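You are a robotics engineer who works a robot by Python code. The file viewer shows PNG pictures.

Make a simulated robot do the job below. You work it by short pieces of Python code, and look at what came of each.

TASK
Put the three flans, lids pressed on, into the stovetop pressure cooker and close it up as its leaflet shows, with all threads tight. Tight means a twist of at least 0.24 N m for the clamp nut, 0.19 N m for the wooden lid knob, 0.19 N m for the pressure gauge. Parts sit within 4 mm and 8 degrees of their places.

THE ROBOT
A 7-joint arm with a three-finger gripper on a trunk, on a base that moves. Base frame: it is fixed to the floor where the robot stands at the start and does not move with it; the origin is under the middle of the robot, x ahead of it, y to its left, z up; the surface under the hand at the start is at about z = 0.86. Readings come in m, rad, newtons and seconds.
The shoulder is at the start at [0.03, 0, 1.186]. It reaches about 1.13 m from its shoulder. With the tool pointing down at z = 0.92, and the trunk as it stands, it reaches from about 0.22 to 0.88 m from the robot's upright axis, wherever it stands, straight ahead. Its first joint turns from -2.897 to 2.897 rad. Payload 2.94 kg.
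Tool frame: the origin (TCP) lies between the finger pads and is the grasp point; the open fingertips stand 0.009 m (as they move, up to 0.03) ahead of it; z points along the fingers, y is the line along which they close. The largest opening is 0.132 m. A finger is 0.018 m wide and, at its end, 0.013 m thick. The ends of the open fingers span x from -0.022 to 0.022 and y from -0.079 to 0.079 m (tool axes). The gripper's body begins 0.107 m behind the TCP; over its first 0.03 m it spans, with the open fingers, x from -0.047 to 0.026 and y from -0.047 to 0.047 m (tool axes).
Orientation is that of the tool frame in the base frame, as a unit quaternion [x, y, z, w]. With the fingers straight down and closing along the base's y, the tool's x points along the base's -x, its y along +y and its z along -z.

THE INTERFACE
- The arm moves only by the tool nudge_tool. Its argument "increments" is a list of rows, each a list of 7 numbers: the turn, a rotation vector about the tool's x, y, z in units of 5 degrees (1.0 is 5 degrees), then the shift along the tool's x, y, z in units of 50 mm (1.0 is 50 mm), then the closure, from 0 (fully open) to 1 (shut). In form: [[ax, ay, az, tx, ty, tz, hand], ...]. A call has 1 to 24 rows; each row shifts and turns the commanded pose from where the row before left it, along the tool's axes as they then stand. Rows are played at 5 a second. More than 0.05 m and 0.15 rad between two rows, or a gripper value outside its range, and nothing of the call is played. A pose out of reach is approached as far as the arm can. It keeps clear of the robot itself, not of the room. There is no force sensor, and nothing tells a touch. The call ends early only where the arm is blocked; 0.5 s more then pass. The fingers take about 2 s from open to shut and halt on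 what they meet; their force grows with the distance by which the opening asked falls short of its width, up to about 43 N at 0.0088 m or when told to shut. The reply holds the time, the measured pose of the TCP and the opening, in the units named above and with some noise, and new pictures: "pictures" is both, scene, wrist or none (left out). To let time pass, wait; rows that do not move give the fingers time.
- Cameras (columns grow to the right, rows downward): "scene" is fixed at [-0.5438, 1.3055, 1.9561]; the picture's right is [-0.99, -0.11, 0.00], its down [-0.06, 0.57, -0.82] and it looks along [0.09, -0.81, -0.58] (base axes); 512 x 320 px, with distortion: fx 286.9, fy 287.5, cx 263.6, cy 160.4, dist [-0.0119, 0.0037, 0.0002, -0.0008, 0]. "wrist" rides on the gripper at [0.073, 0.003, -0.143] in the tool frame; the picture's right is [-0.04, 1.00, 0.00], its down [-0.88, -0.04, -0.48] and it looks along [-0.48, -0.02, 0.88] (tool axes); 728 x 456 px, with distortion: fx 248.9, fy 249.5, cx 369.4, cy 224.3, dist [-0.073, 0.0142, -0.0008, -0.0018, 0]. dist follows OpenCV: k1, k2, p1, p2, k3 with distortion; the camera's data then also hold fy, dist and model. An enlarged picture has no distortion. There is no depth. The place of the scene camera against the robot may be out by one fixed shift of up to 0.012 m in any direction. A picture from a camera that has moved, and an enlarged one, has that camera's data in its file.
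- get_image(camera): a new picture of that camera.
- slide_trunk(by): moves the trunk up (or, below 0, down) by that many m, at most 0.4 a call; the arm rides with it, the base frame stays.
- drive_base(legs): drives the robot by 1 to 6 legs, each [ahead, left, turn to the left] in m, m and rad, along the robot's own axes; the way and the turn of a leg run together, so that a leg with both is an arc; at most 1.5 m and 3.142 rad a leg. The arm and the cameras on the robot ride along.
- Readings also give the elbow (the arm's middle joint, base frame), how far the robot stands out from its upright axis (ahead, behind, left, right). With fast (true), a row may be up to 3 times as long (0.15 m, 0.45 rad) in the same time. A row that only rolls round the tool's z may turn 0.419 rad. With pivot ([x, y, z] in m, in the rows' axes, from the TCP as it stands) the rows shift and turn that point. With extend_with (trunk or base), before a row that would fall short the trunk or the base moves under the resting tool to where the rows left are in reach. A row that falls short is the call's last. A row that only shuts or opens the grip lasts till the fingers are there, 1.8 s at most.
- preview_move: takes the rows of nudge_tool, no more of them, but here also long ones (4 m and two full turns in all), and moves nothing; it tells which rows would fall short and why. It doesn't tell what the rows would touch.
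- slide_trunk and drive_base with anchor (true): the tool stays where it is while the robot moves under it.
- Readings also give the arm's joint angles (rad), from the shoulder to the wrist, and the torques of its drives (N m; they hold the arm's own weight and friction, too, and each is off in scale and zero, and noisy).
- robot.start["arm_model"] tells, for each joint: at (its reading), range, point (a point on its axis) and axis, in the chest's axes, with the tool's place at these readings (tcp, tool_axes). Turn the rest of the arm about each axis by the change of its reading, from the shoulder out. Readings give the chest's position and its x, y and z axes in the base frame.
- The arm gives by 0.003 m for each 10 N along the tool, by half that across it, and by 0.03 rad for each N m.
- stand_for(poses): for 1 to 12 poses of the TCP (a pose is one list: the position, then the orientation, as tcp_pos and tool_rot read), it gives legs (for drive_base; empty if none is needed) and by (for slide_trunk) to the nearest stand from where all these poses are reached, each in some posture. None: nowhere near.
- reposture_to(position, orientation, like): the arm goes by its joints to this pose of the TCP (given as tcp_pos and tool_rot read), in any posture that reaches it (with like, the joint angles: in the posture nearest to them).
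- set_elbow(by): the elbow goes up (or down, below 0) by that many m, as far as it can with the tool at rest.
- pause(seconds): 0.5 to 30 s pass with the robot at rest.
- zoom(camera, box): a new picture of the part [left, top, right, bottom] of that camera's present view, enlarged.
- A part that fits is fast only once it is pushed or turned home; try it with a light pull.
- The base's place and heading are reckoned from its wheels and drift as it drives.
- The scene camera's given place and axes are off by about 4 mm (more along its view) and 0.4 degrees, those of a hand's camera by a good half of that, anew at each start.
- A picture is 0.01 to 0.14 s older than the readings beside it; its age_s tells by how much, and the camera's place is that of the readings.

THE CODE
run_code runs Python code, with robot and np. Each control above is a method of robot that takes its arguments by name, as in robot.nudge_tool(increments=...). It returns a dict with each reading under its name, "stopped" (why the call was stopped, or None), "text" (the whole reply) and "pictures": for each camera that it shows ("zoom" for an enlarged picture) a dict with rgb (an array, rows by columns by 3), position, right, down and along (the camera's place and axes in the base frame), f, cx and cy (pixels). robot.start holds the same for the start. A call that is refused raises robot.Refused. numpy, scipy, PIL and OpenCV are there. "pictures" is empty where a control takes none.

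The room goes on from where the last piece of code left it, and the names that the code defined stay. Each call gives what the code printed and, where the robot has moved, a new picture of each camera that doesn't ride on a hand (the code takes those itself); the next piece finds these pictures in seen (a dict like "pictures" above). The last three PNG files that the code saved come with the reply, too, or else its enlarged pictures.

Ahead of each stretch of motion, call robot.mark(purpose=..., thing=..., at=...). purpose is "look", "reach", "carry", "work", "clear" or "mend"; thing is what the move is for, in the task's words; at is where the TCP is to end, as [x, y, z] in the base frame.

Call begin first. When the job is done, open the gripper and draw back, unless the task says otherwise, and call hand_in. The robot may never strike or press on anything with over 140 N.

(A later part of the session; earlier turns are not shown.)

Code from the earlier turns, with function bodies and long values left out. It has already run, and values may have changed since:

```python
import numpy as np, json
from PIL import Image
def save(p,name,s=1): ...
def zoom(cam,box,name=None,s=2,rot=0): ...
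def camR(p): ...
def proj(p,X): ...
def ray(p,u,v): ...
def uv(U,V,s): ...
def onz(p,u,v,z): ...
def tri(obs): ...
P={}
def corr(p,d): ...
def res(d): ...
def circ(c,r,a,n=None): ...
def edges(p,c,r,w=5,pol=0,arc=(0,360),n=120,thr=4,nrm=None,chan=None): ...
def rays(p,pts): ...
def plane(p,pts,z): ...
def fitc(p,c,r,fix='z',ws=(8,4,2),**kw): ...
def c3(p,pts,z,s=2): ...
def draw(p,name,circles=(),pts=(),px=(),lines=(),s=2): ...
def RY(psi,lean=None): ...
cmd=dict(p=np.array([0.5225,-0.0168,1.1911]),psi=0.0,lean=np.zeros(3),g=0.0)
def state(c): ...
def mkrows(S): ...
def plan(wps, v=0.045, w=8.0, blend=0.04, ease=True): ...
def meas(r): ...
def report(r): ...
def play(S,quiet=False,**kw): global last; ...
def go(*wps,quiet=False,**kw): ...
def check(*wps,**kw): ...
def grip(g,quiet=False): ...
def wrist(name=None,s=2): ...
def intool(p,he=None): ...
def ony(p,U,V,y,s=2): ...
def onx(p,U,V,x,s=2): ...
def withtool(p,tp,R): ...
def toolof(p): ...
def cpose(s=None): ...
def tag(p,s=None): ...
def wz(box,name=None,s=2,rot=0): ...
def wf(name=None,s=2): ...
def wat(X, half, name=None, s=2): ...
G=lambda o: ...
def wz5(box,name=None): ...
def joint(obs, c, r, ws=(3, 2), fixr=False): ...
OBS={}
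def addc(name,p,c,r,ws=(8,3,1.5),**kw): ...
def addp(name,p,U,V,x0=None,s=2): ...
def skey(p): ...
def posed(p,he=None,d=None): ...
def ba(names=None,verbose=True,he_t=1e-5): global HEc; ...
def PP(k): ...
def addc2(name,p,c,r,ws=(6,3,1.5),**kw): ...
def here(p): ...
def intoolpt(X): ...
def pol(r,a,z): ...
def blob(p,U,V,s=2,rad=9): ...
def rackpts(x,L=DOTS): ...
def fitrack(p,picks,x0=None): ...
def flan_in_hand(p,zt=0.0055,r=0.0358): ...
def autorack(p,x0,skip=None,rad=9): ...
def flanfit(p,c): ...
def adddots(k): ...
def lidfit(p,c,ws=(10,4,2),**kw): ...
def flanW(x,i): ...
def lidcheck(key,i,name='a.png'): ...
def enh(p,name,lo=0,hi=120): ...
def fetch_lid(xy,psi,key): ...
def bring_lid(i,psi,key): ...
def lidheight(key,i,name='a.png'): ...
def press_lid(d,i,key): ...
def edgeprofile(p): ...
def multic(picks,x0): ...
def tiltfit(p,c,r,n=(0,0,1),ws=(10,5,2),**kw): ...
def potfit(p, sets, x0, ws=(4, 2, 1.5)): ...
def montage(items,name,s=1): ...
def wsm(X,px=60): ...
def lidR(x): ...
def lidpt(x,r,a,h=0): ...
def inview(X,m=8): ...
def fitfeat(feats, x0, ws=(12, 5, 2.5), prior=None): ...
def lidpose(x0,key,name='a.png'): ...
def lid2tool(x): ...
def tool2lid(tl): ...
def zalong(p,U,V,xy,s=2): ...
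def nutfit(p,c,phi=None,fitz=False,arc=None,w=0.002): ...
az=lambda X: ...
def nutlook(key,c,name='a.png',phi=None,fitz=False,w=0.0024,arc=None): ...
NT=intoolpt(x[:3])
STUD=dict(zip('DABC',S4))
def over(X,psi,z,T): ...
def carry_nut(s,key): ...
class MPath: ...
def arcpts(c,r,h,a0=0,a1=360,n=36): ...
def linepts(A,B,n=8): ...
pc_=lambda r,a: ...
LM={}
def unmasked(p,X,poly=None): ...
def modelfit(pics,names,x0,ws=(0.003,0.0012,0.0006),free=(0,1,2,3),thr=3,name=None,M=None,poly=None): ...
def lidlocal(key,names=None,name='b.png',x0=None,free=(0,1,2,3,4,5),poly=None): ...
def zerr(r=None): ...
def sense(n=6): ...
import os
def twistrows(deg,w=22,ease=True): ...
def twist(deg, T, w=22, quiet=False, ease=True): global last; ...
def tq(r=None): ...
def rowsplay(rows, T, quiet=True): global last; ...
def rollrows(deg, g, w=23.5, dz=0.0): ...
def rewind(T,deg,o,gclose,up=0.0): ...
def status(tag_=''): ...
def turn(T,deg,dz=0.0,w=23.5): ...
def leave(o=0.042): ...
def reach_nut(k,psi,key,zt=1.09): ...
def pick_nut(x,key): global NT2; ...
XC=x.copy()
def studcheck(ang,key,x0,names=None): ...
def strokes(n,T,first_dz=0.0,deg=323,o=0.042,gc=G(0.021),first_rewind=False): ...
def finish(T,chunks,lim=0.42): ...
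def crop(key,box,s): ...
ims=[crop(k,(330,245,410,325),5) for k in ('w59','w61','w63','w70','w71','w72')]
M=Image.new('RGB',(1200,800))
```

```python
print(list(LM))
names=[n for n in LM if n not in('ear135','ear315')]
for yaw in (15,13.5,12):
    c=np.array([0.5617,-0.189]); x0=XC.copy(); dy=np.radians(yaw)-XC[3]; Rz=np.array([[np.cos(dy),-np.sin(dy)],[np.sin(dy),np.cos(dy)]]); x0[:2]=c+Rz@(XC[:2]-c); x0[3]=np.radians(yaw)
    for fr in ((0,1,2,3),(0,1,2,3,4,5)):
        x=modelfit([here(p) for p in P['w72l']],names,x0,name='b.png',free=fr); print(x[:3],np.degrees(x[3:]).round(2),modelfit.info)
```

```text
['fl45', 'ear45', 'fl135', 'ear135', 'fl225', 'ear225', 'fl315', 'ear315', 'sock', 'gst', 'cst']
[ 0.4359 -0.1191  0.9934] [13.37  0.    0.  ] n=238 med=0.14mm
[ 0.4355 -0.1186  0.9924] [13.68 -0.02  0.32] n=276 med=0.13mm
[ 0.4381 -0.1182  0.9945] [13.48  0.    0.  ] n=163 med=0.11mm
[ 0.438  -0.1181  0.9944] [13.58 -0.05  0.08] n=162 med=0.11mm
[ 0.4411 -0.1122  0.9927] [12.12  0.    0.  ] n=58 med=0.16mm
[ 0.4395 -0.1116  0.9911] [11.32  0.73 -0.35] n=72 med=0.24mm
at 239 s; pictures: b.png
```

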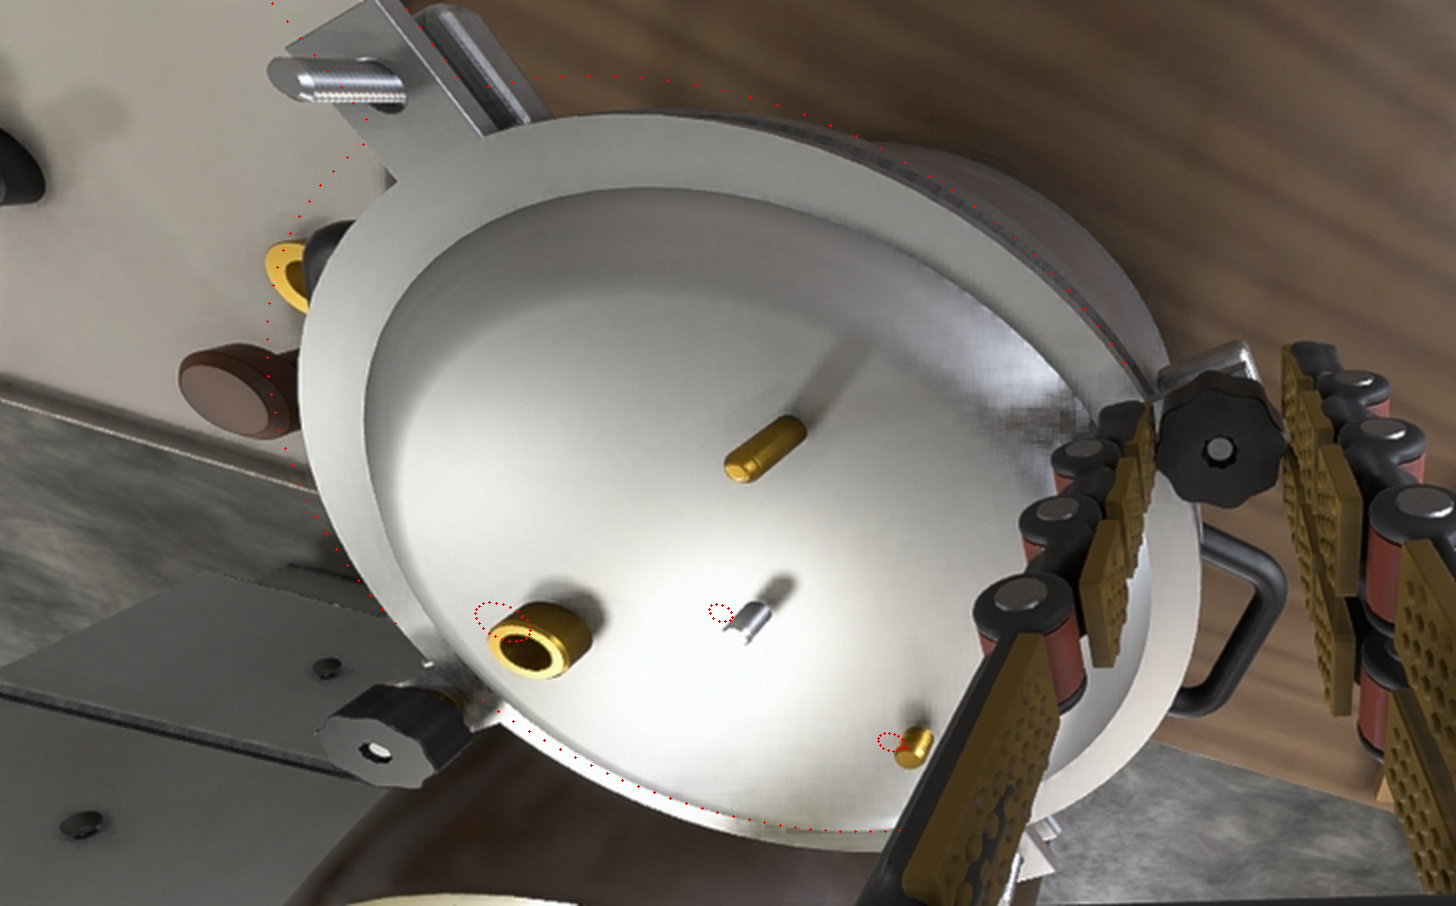

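```python
leave(); status()
P['w73z']=wz([345,190,395,230],'c.png')
names=[n for n in LM if n not in('ear135','ear315')]
x=lidlocal('w73l',names=names,x0=np.r_[0.4345,-0.1215,0.993,np.radians(15.1),0,0])
P['w73A']=wsm(lidpt(x,0.142,135,0.012),30); save(P['w73A'],'a.png') if False else draw(P['w73A'],'a.png')
```

```text
t=240.0 psi -139.6 tau7 0.00 lag -0.05 zerr 2.2 z 1.0315 j7 2.45 open 0.0425
lid [ 0.4353 -0.1205  0.9904] yaw 15.85 tilt [-0.49  1.44] n=63 med=0.15mm
at 240 s; pictures: scene, c.png, b.png, a.png
```

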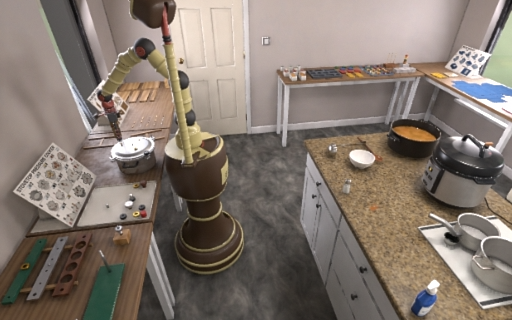

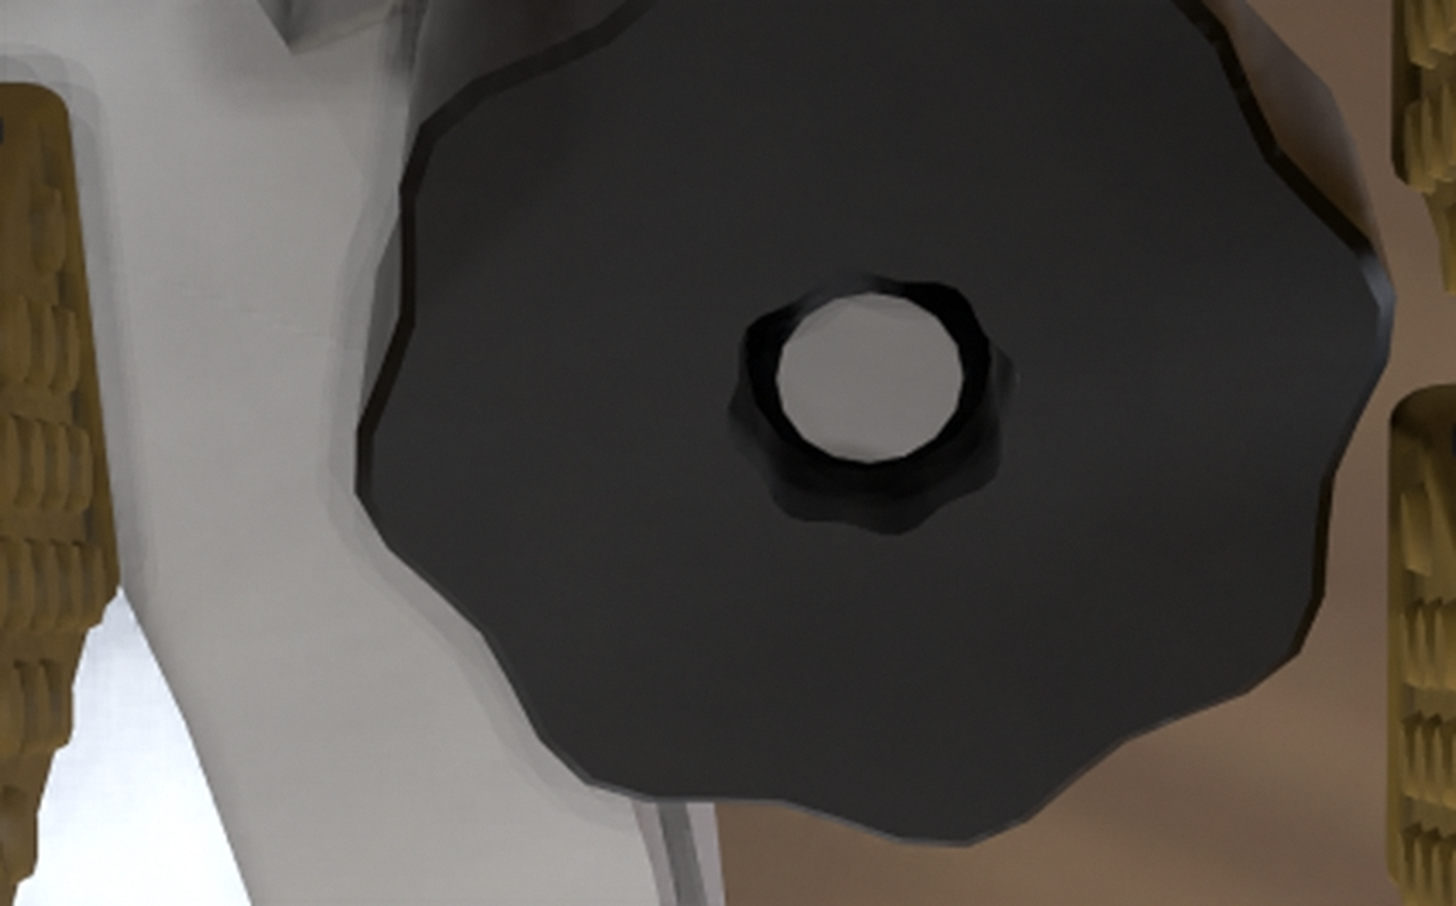

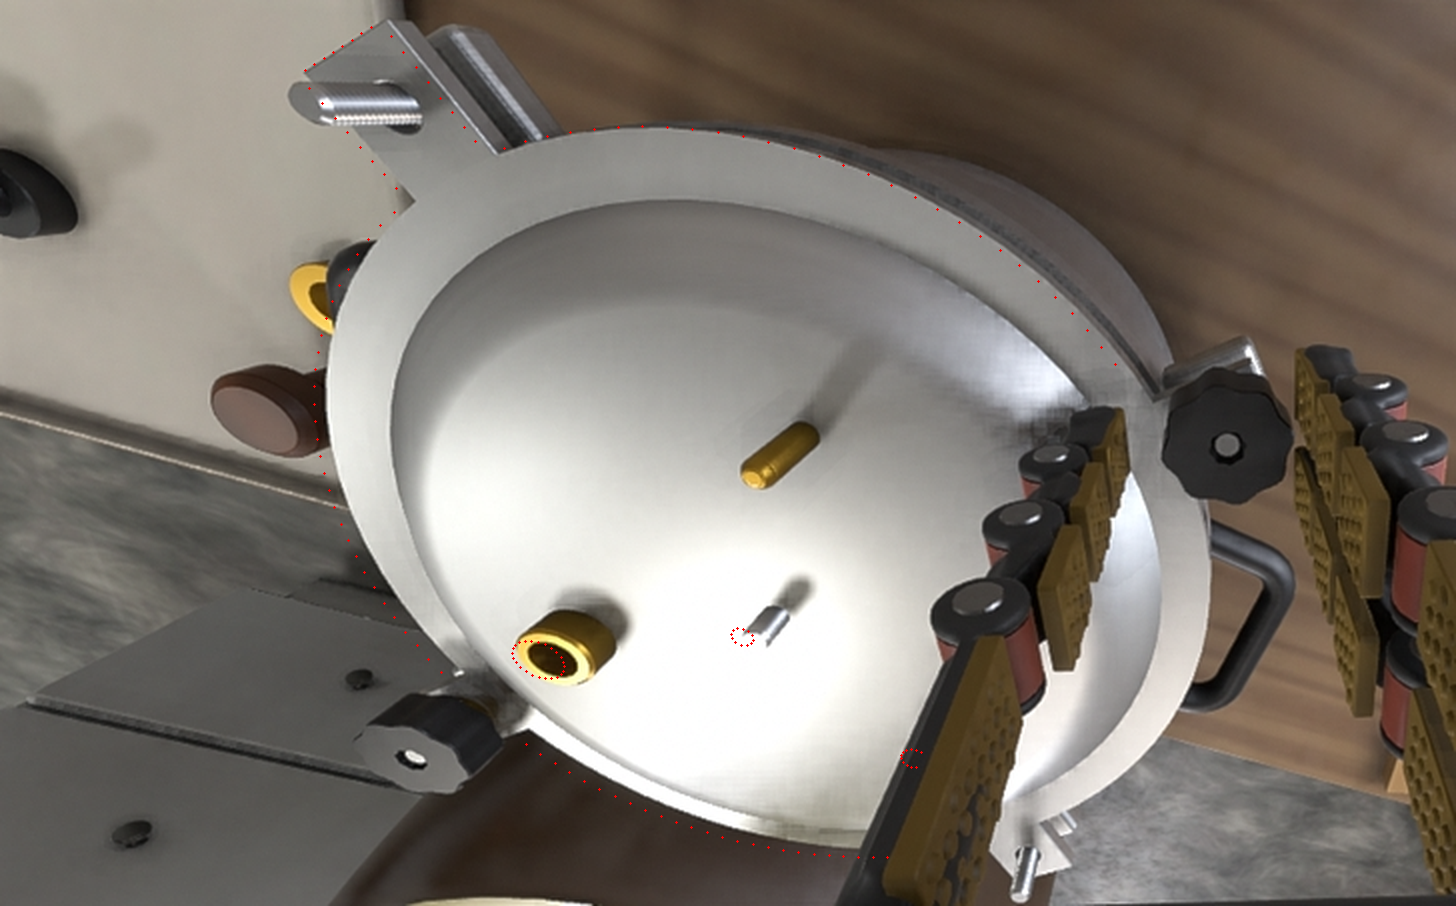

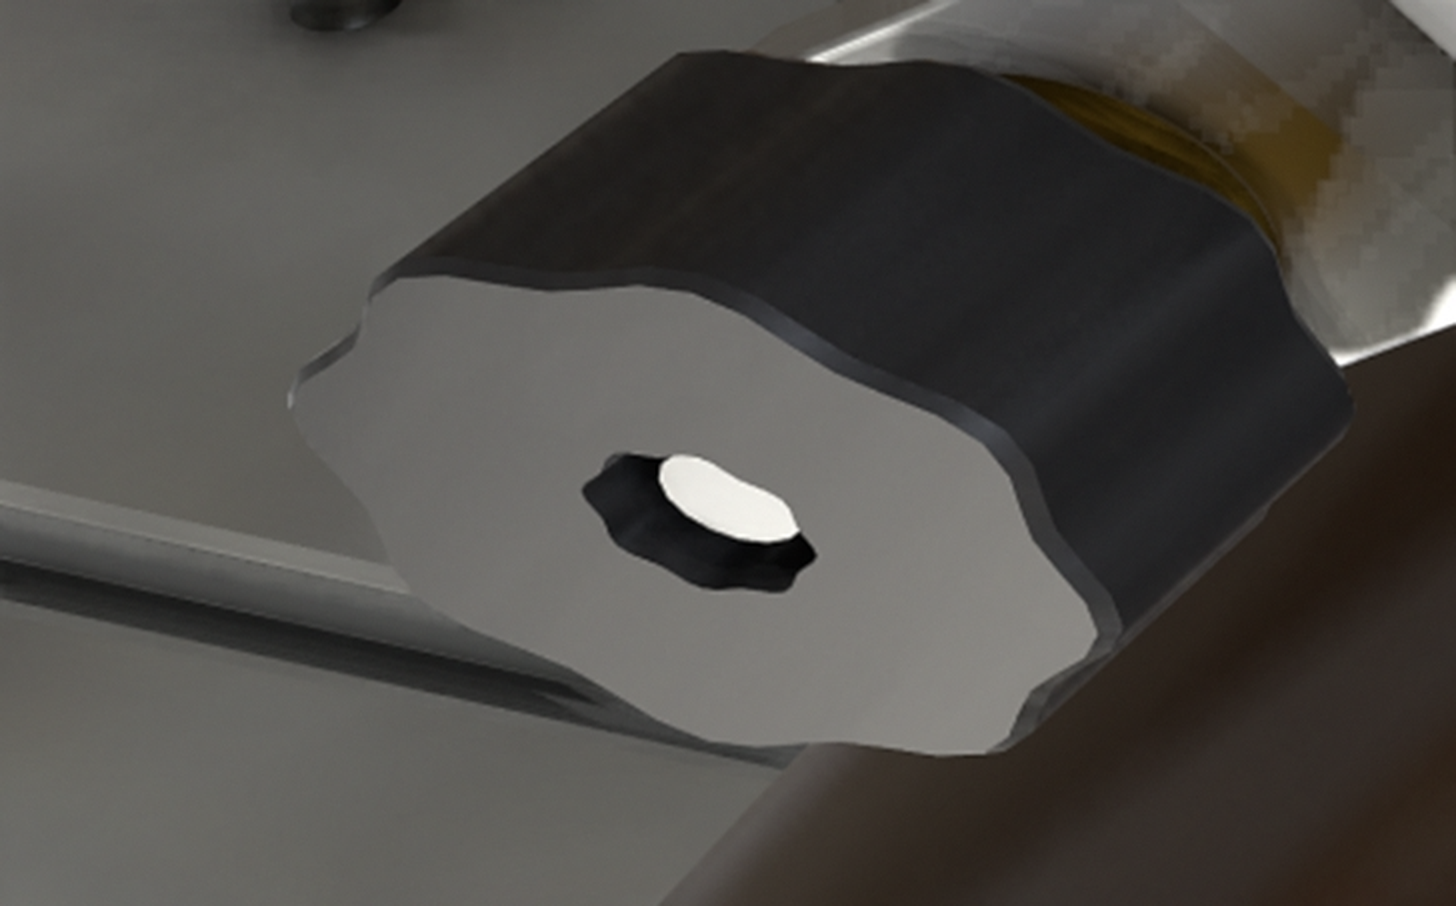

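```python
def lidbest(key,names,x0,name='b.png',free=(0,1,2,3),sp=0.003,yaws=(-1.5,0,1.5)):
    pics=[here(p) for p in P[key]]; res=[]
    for dx,dy in ((0,0),(sp,0),(-sp,0),(0,sp),(0,-sp)):
        for dw in yaws:
            try:
                x=modelfit(pics,names,x0+np.r_[dx,dy,0,np.radians(dw),0,0],free=free); n=int(modelfit.info.split()[0][2:]); m=float(modelfit.info.split('=')[2][:-2]); res.append((n/(m+0.15),x,modelfit.info))
            except Exception as e: pass
    res.sort(key=lambda r:-r[0]); x=modelfit(pics,names,res[0][1],free=free,name=name,ws=(0.0012,0.0006))
    print('lid',x[:3],'yaw %.2f'%np.degrees(x[3]),np.degrees(x[4:]).round(2),modelfit.info); return x
NAMES=[n for n in LM if n not in('ear135','ear315')]
x=lidbest('w73l',NAMES,np.r_[0.4365,-0.123,0.993,np.radians(15.1),0,0])
x6=modelfit([here(p) for p in P['w73l']],NAMES,x,free=(0,1,2,3,4,5),ws=(0.0012,0.0006)); print(x6[:3],np.degrees(x6[3:]),modelfit.info)
for a in (45,135,225,315): print(a,lidpt(x,0.142,a,0.0185))
```

```text
lid [ 0.4373 -0.123   0.99  ] yaw 15.29 [0. 0.] n=189 med=0.11mm
[ 0.4377 -0.1238  0.9908] [15.1155  0.1127 -0.2352] n=201 med=0.11mm
45 [0.5077 0.0003 1.0085]
135 [ 0.314  -0.0527  1.0085]
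225 [ 0.3669 -0.2464  1.0085]
315 [ 0.5607 -0.1934  1.0085]
at 240 s; pictures: b.png
```

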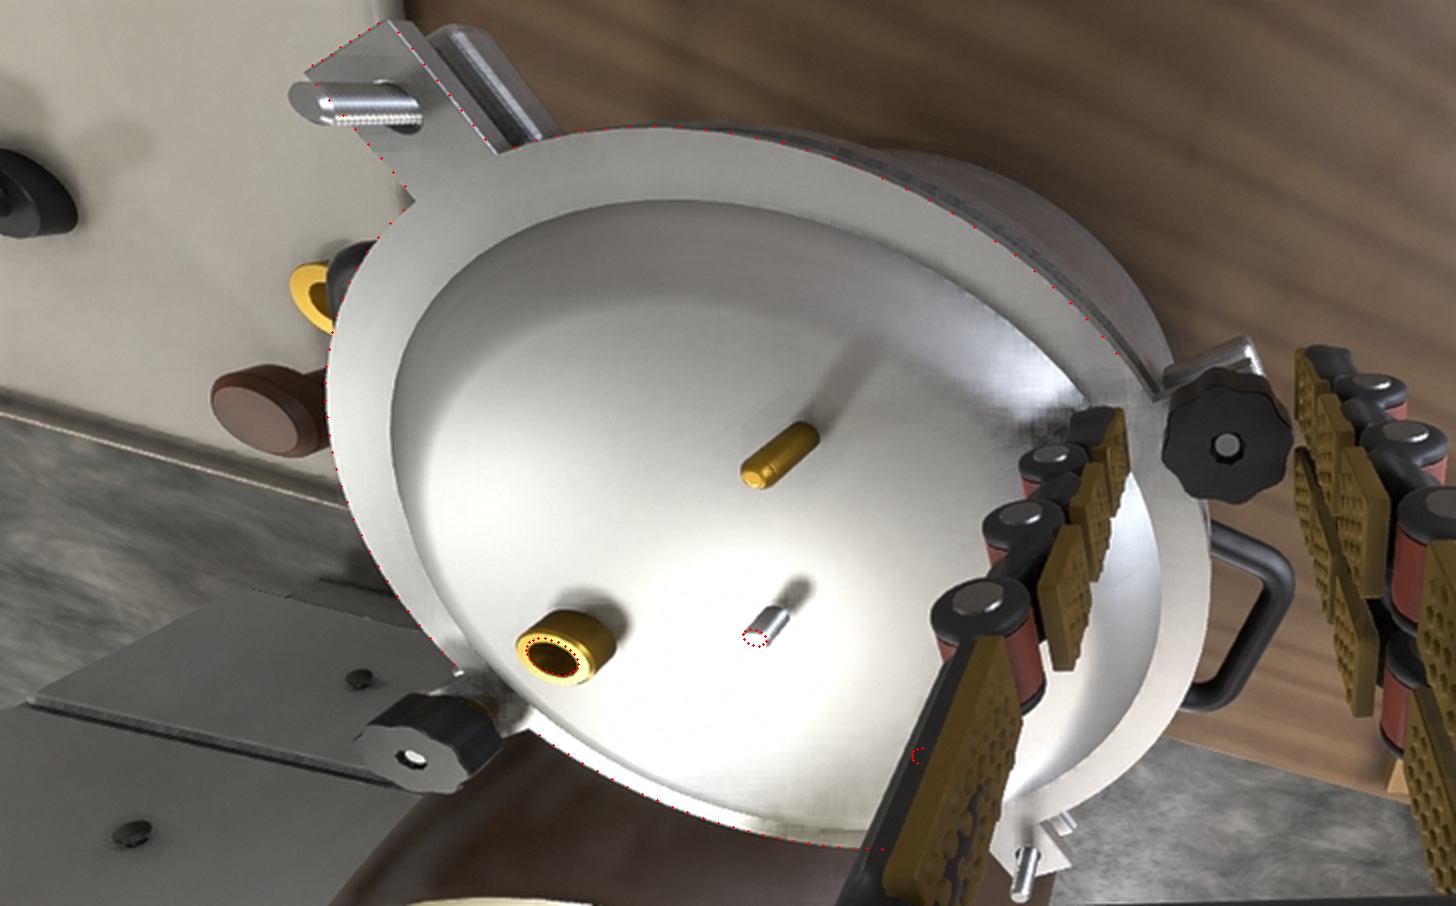

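```python
XL=np.r_[0.4370,-0.1228,0.992,np.radians(15.3),0,0]
for s,a in (('D',45),('A',135),('B',225),('C',315)): STUD[s]=lidpt(XL,0.142,a,0.0185)
pp=here(P['w65f']); rim=plane(pp,[uv(U,V,2) for U,V in ((700,260),(900,253),(1100,248))],0.875); print(rim)
c=OBS['n3']['x0'][:3]; u=rim[2]-rim[0]; u/=np.linalg.norm(u); print('n3 to rim',np.linalg.norm(np.cross(c-rim[1]-np.r_[0,0,c[2]-0.875],u)))
xn=reach_nut('n3',106.5,'w74'); P['w74f']=wf('w.png')
```

```text
[[0.2071 0.1487 0.875 ]
 [0.1846 0.2273 0.875 ]
 [0.1605 0.3088 0.875 ]]
n3 to rim 0.04606452704018482
t=247.5 tcp [0.2178 0.2714 0.9475] err mm [-2.6 -1.5  2.5] rot err deg [-0.21  0.3  -0.08] psi 106.5 g 0.667 open 0.0436 
   q [-1.293, 0.126, 0.648, 1.782, 0.009, 0.585, -0.572] tau [0.27, -27.66, -25.86, -9.33, -0.04, 0.01, -0.03]
nut [0.2212 0.2717 0.8849] phi 39.0 score 3.99 in tool [ 0.0014 -0.0005  0.0601]
at 247 s; pictures: scene, a.png, w.png
```

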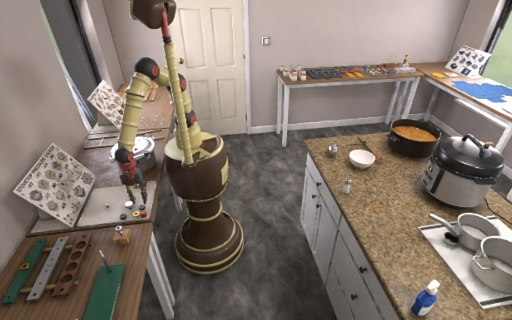

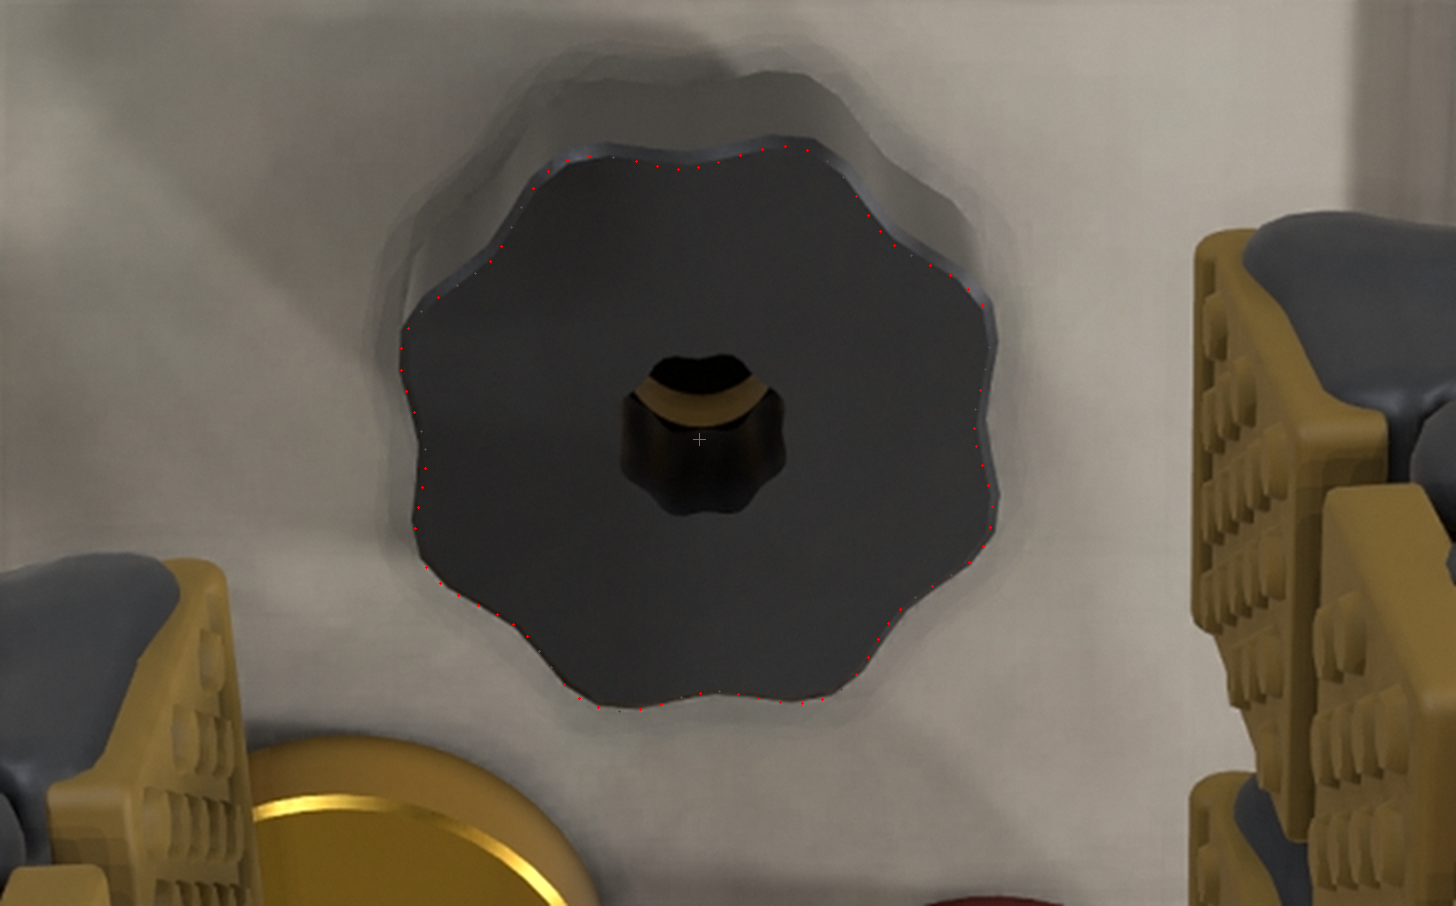

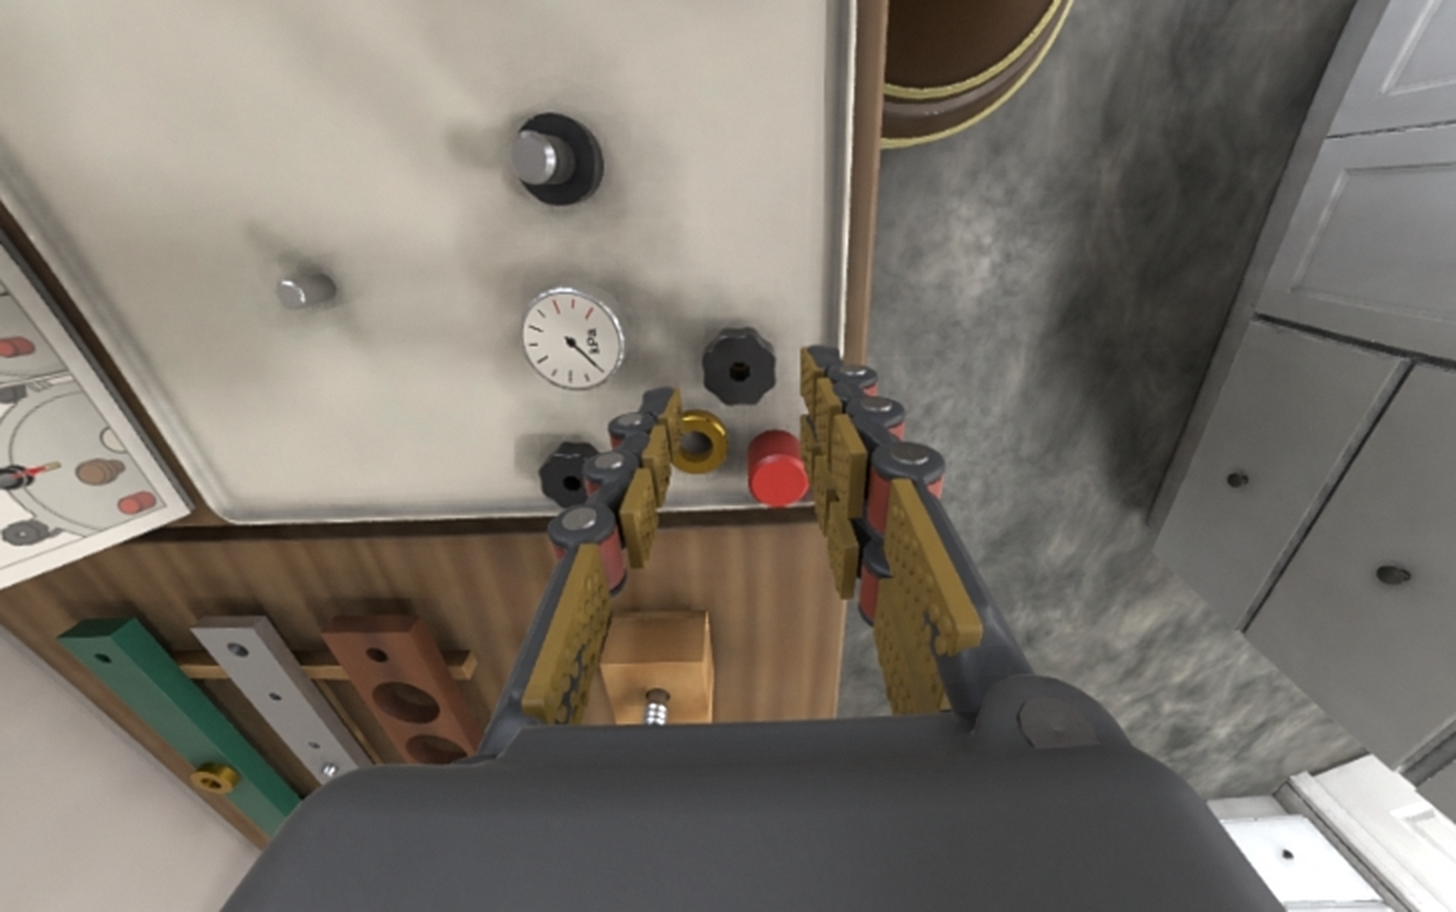

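```python
P['w74_gauge']=wz([245,135,330,205]); P['w74_reg']=wz([240,45,320,112]); P['w74_pin']=wz([125,120,185,165]); P['w74_cap']=wz([330,200,420,260])
pick_nut(xn,'w75')
carry_nut('B','w76')
t,R=cpose(); xh=nutlook('w76n',t+R@NT,name='c.png',w=0.0016); os.remove('c.png')
x=lidlocal('w76l',names=NAMES,x0=XL,free=(0,1,2,3)); x=lidbest('w76l',NAMES,XL,sp=0.002,yaws=(-0.7,0,0.7))
sB=lidpt(x,0.142,225,0.0185); print('stud',sB,'d mm',(sB-xh[:3])*1000)
draw(here(P['w76']),'a.png',circles=[(sB,0.003)])
```

```text
t=249.8 tcp [0.2187 0.2704 0.9041] err mm [-3.4 -1.9  1.9] rot err deg [0.11 0.34 0.17] psi 106.5 g 0.841 open 0.0324 
   q [-1.29, 0.187, 0.689, 1.761, 0.01, 0.503, -0.583] tau [0.12, -27.77, -25.78, -8.86, -0.06, -0.01, -0.04]
t=254.3 tcp [ 0.3648 -0.2447  1.1061] err mm [-2.1  0.3  1.1] rot err deg [ 0.11 -0.03 -0.09] psi 152.2 g 0.841 open 0.0324 
   q [0.197, -0.492, 0.496, 2.257, 0.003, 0.88, -2.854] tau [0.2, -8.55, -18.35, -12.58, -0.15, -0.06, -0.05]
nut [ 0.3664 -0.246   1.088 ] phi 42.1 score 2.85 in tool [0.0001 0.001  0.017 ]
lid [ 0.435  -0.1234  0.9904] yaw 15.58 tilt [0. 0.] n=224 med=0.18mm
lid [ 0.435  -0.1234  0.9904] yaw 15.58 [0. 0.] n=224 med=0.18mm
stud [ 0.3653 -0.2471  1.0089] d mm [ -1.1569  -1.1614 -79.1324]
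at 254 s; pictures: scene, w.png, b.png, a.png
```

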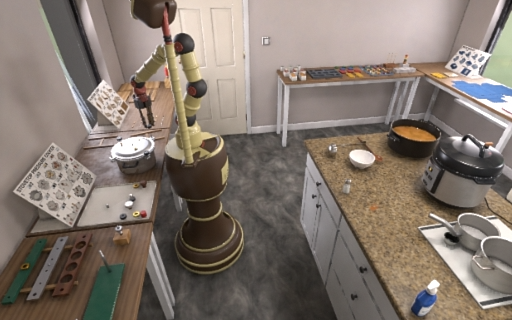

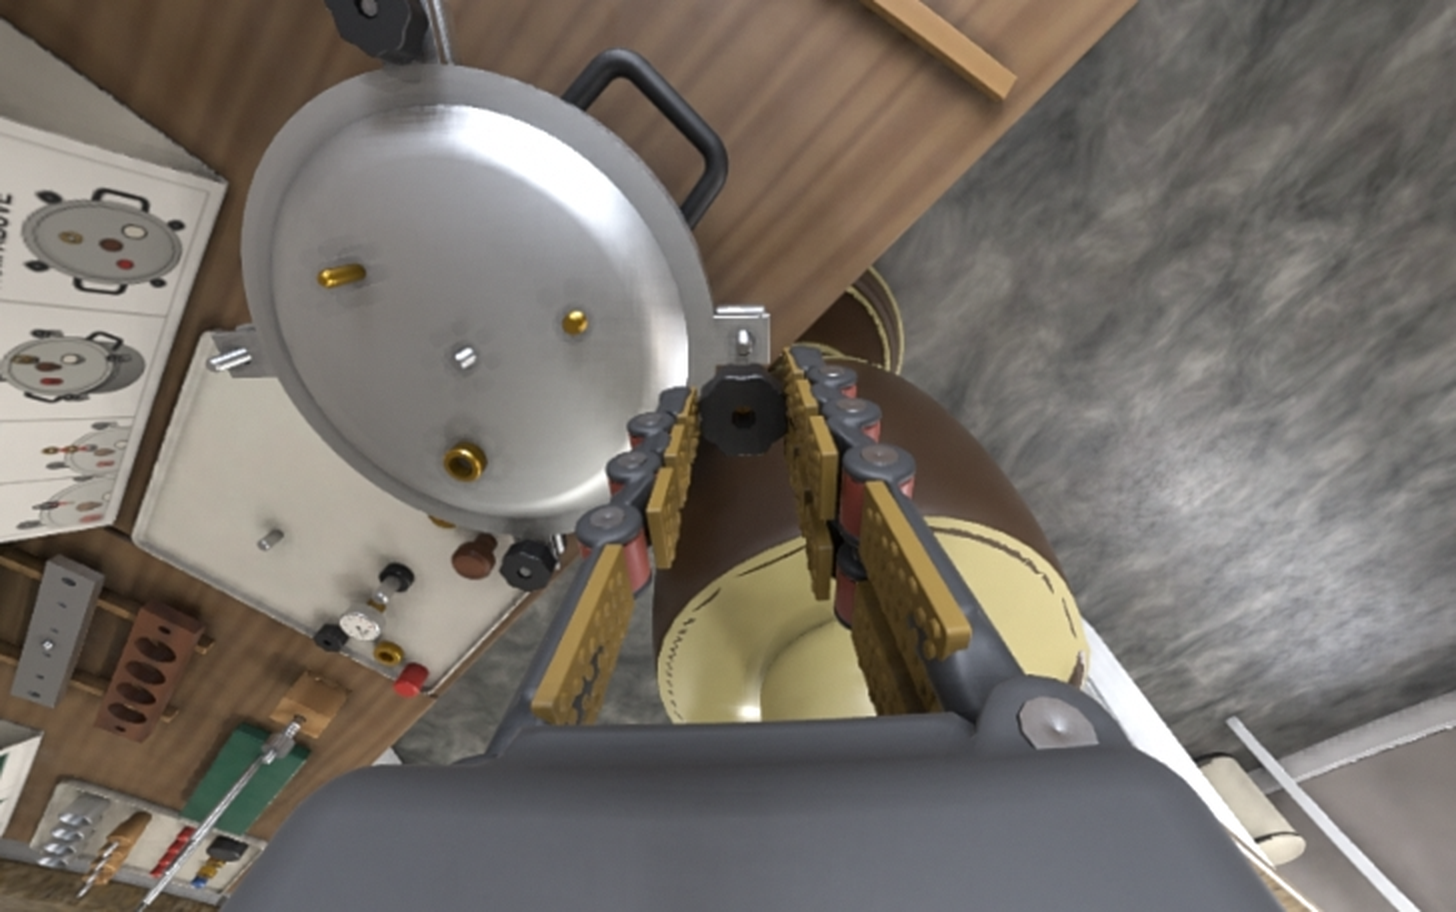

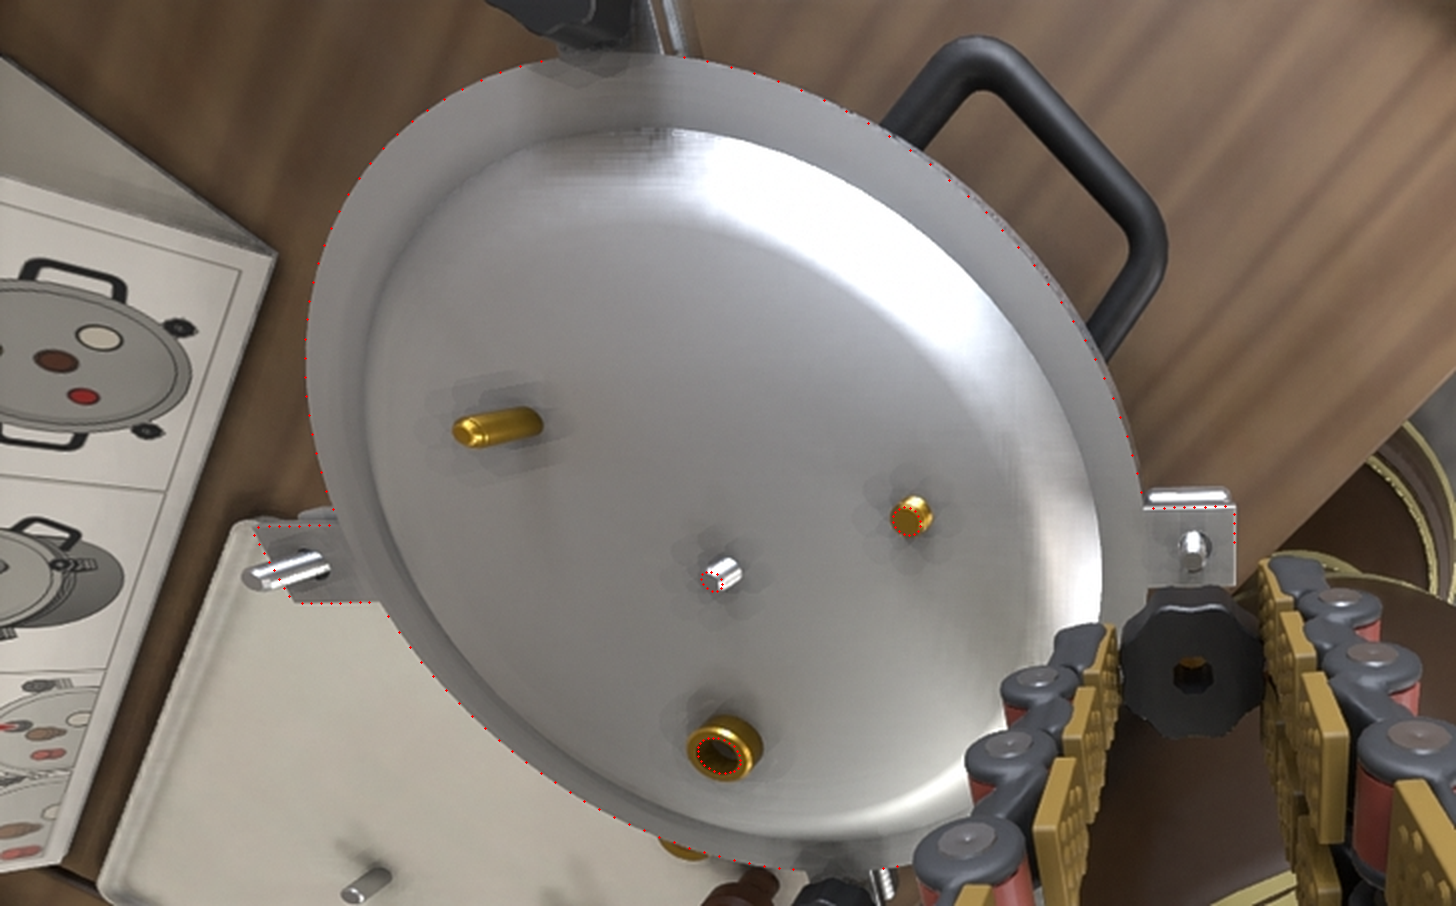

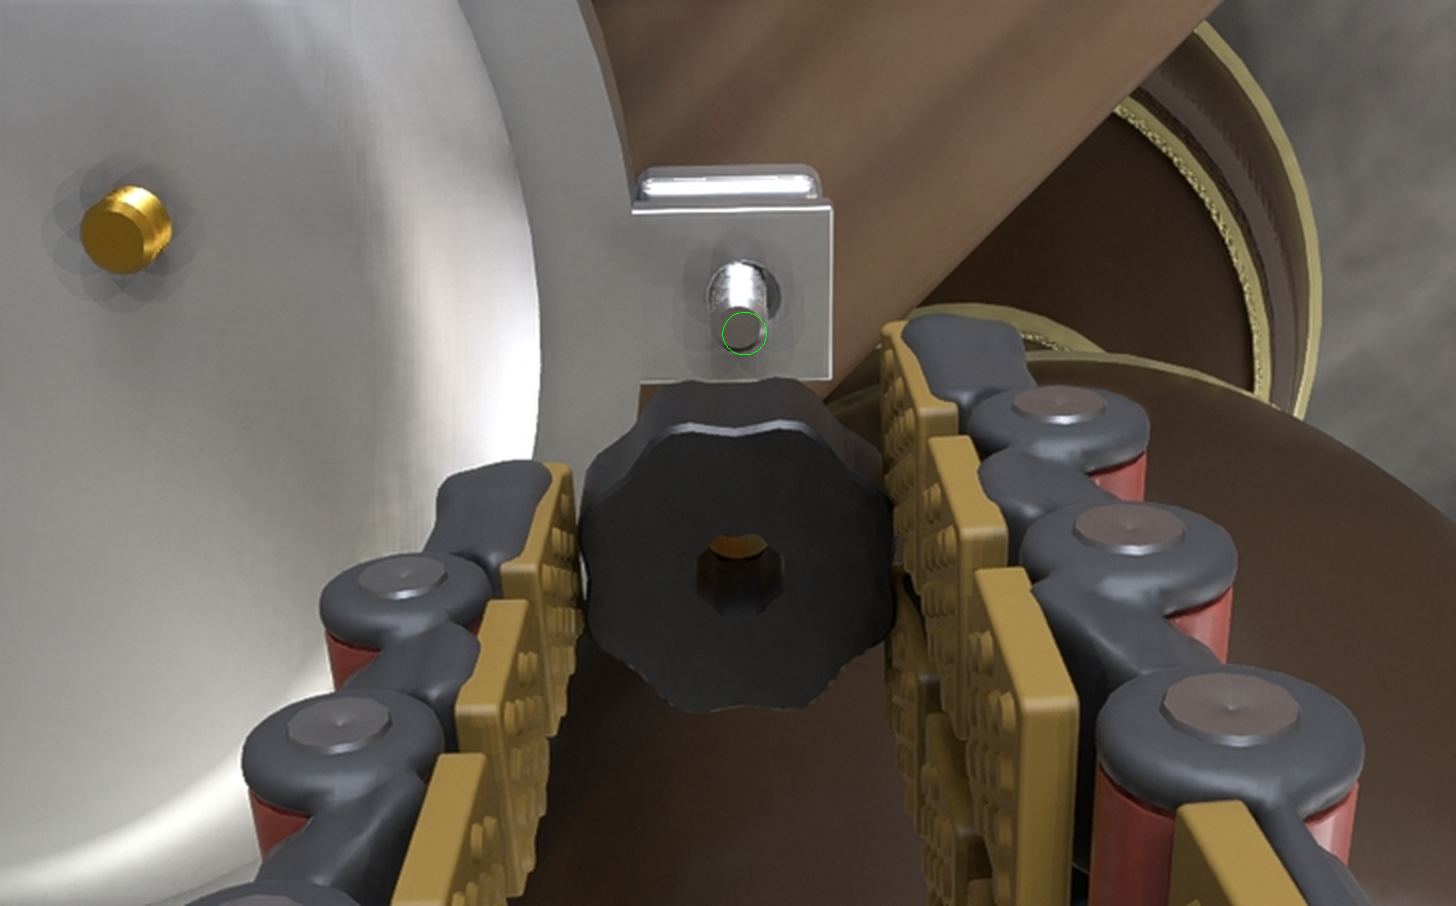

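```python
offB=onz(here(P['w76']),*uv(741,330,2),sB[2])-sB; print('off',offB*1000)
XB=x.copy(); NTB=intoolpt(xh[:3])
def set_nut(ang,key,x0,off,d0,names,T):
    tg=cmd['p']+np.r_[d0,0]; go(dict(p=[tg[0],tg[1],1.0515],v=0.025))
    x=lidlocal(key,x0=x0,free=(0,1,2,3),names=names); s=lidpt(x,0.142,ang,0.0185)+off; t,R=cpose(); d=s-(t+R@np.r_[T[:2],0.0365]); print('d mm',(d*1000).round(1))
    if np.linalg.norm(d[:2])>0.002: return x,False
    tg=cmd['p']+np.r_[d[:2]*0.65,0]
    go(dict(p=[tg[0],tg[1],1.048],v=0.004,b=0.001),dict(z=1.0325,v=0.006))
    P[key+'n']=wz([310,130,430,255],'a.png'); return x,True
x,ok=set_nut(225,'w77',XB,offB,np.array([-0.0008,-0.0002]),NAMES,NTB)
```

```text
off [0.7062 0.1618 0.    ]
t=255.6 tcp [ 0.3643 -0.2474  1.0538] err mm [-1.8 -2.2  2.3] rot err deg [ 0.11 -0.03 -0.09] psi 152.2 g 0.841 open 0.0324 
   q [0.201, -0.443, 0.579, 2.278, 0.005, 0.726, -2.859] tau [-0.16, -9.83, -19.06, -11.67, -0.19, 0.03, -0.01]
lid [ 0.4349 -0.1228  0.9896] yaw 15.37 tilt [0. 0.] n=198 med=0.23mm
d mm [-0.2  0.2 -6.9]
t=256.8 tcp [ 0.366  -0.2474  1.0376] err mm [ 0.  -2.3  5.1] rot err deg [ 0.06 -0.25 -0.09] psi 152.2 g 0.841 open 0.0324 
   q [0.199, -0.424, 0.609, 2.278, 0.002, 0.674, -2.855] tau [0.45, -6.3, -12.99, -7.21, -0.01, 0.37, -0.1]
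at 257 s; pictures: scene, b.png, a.png
```

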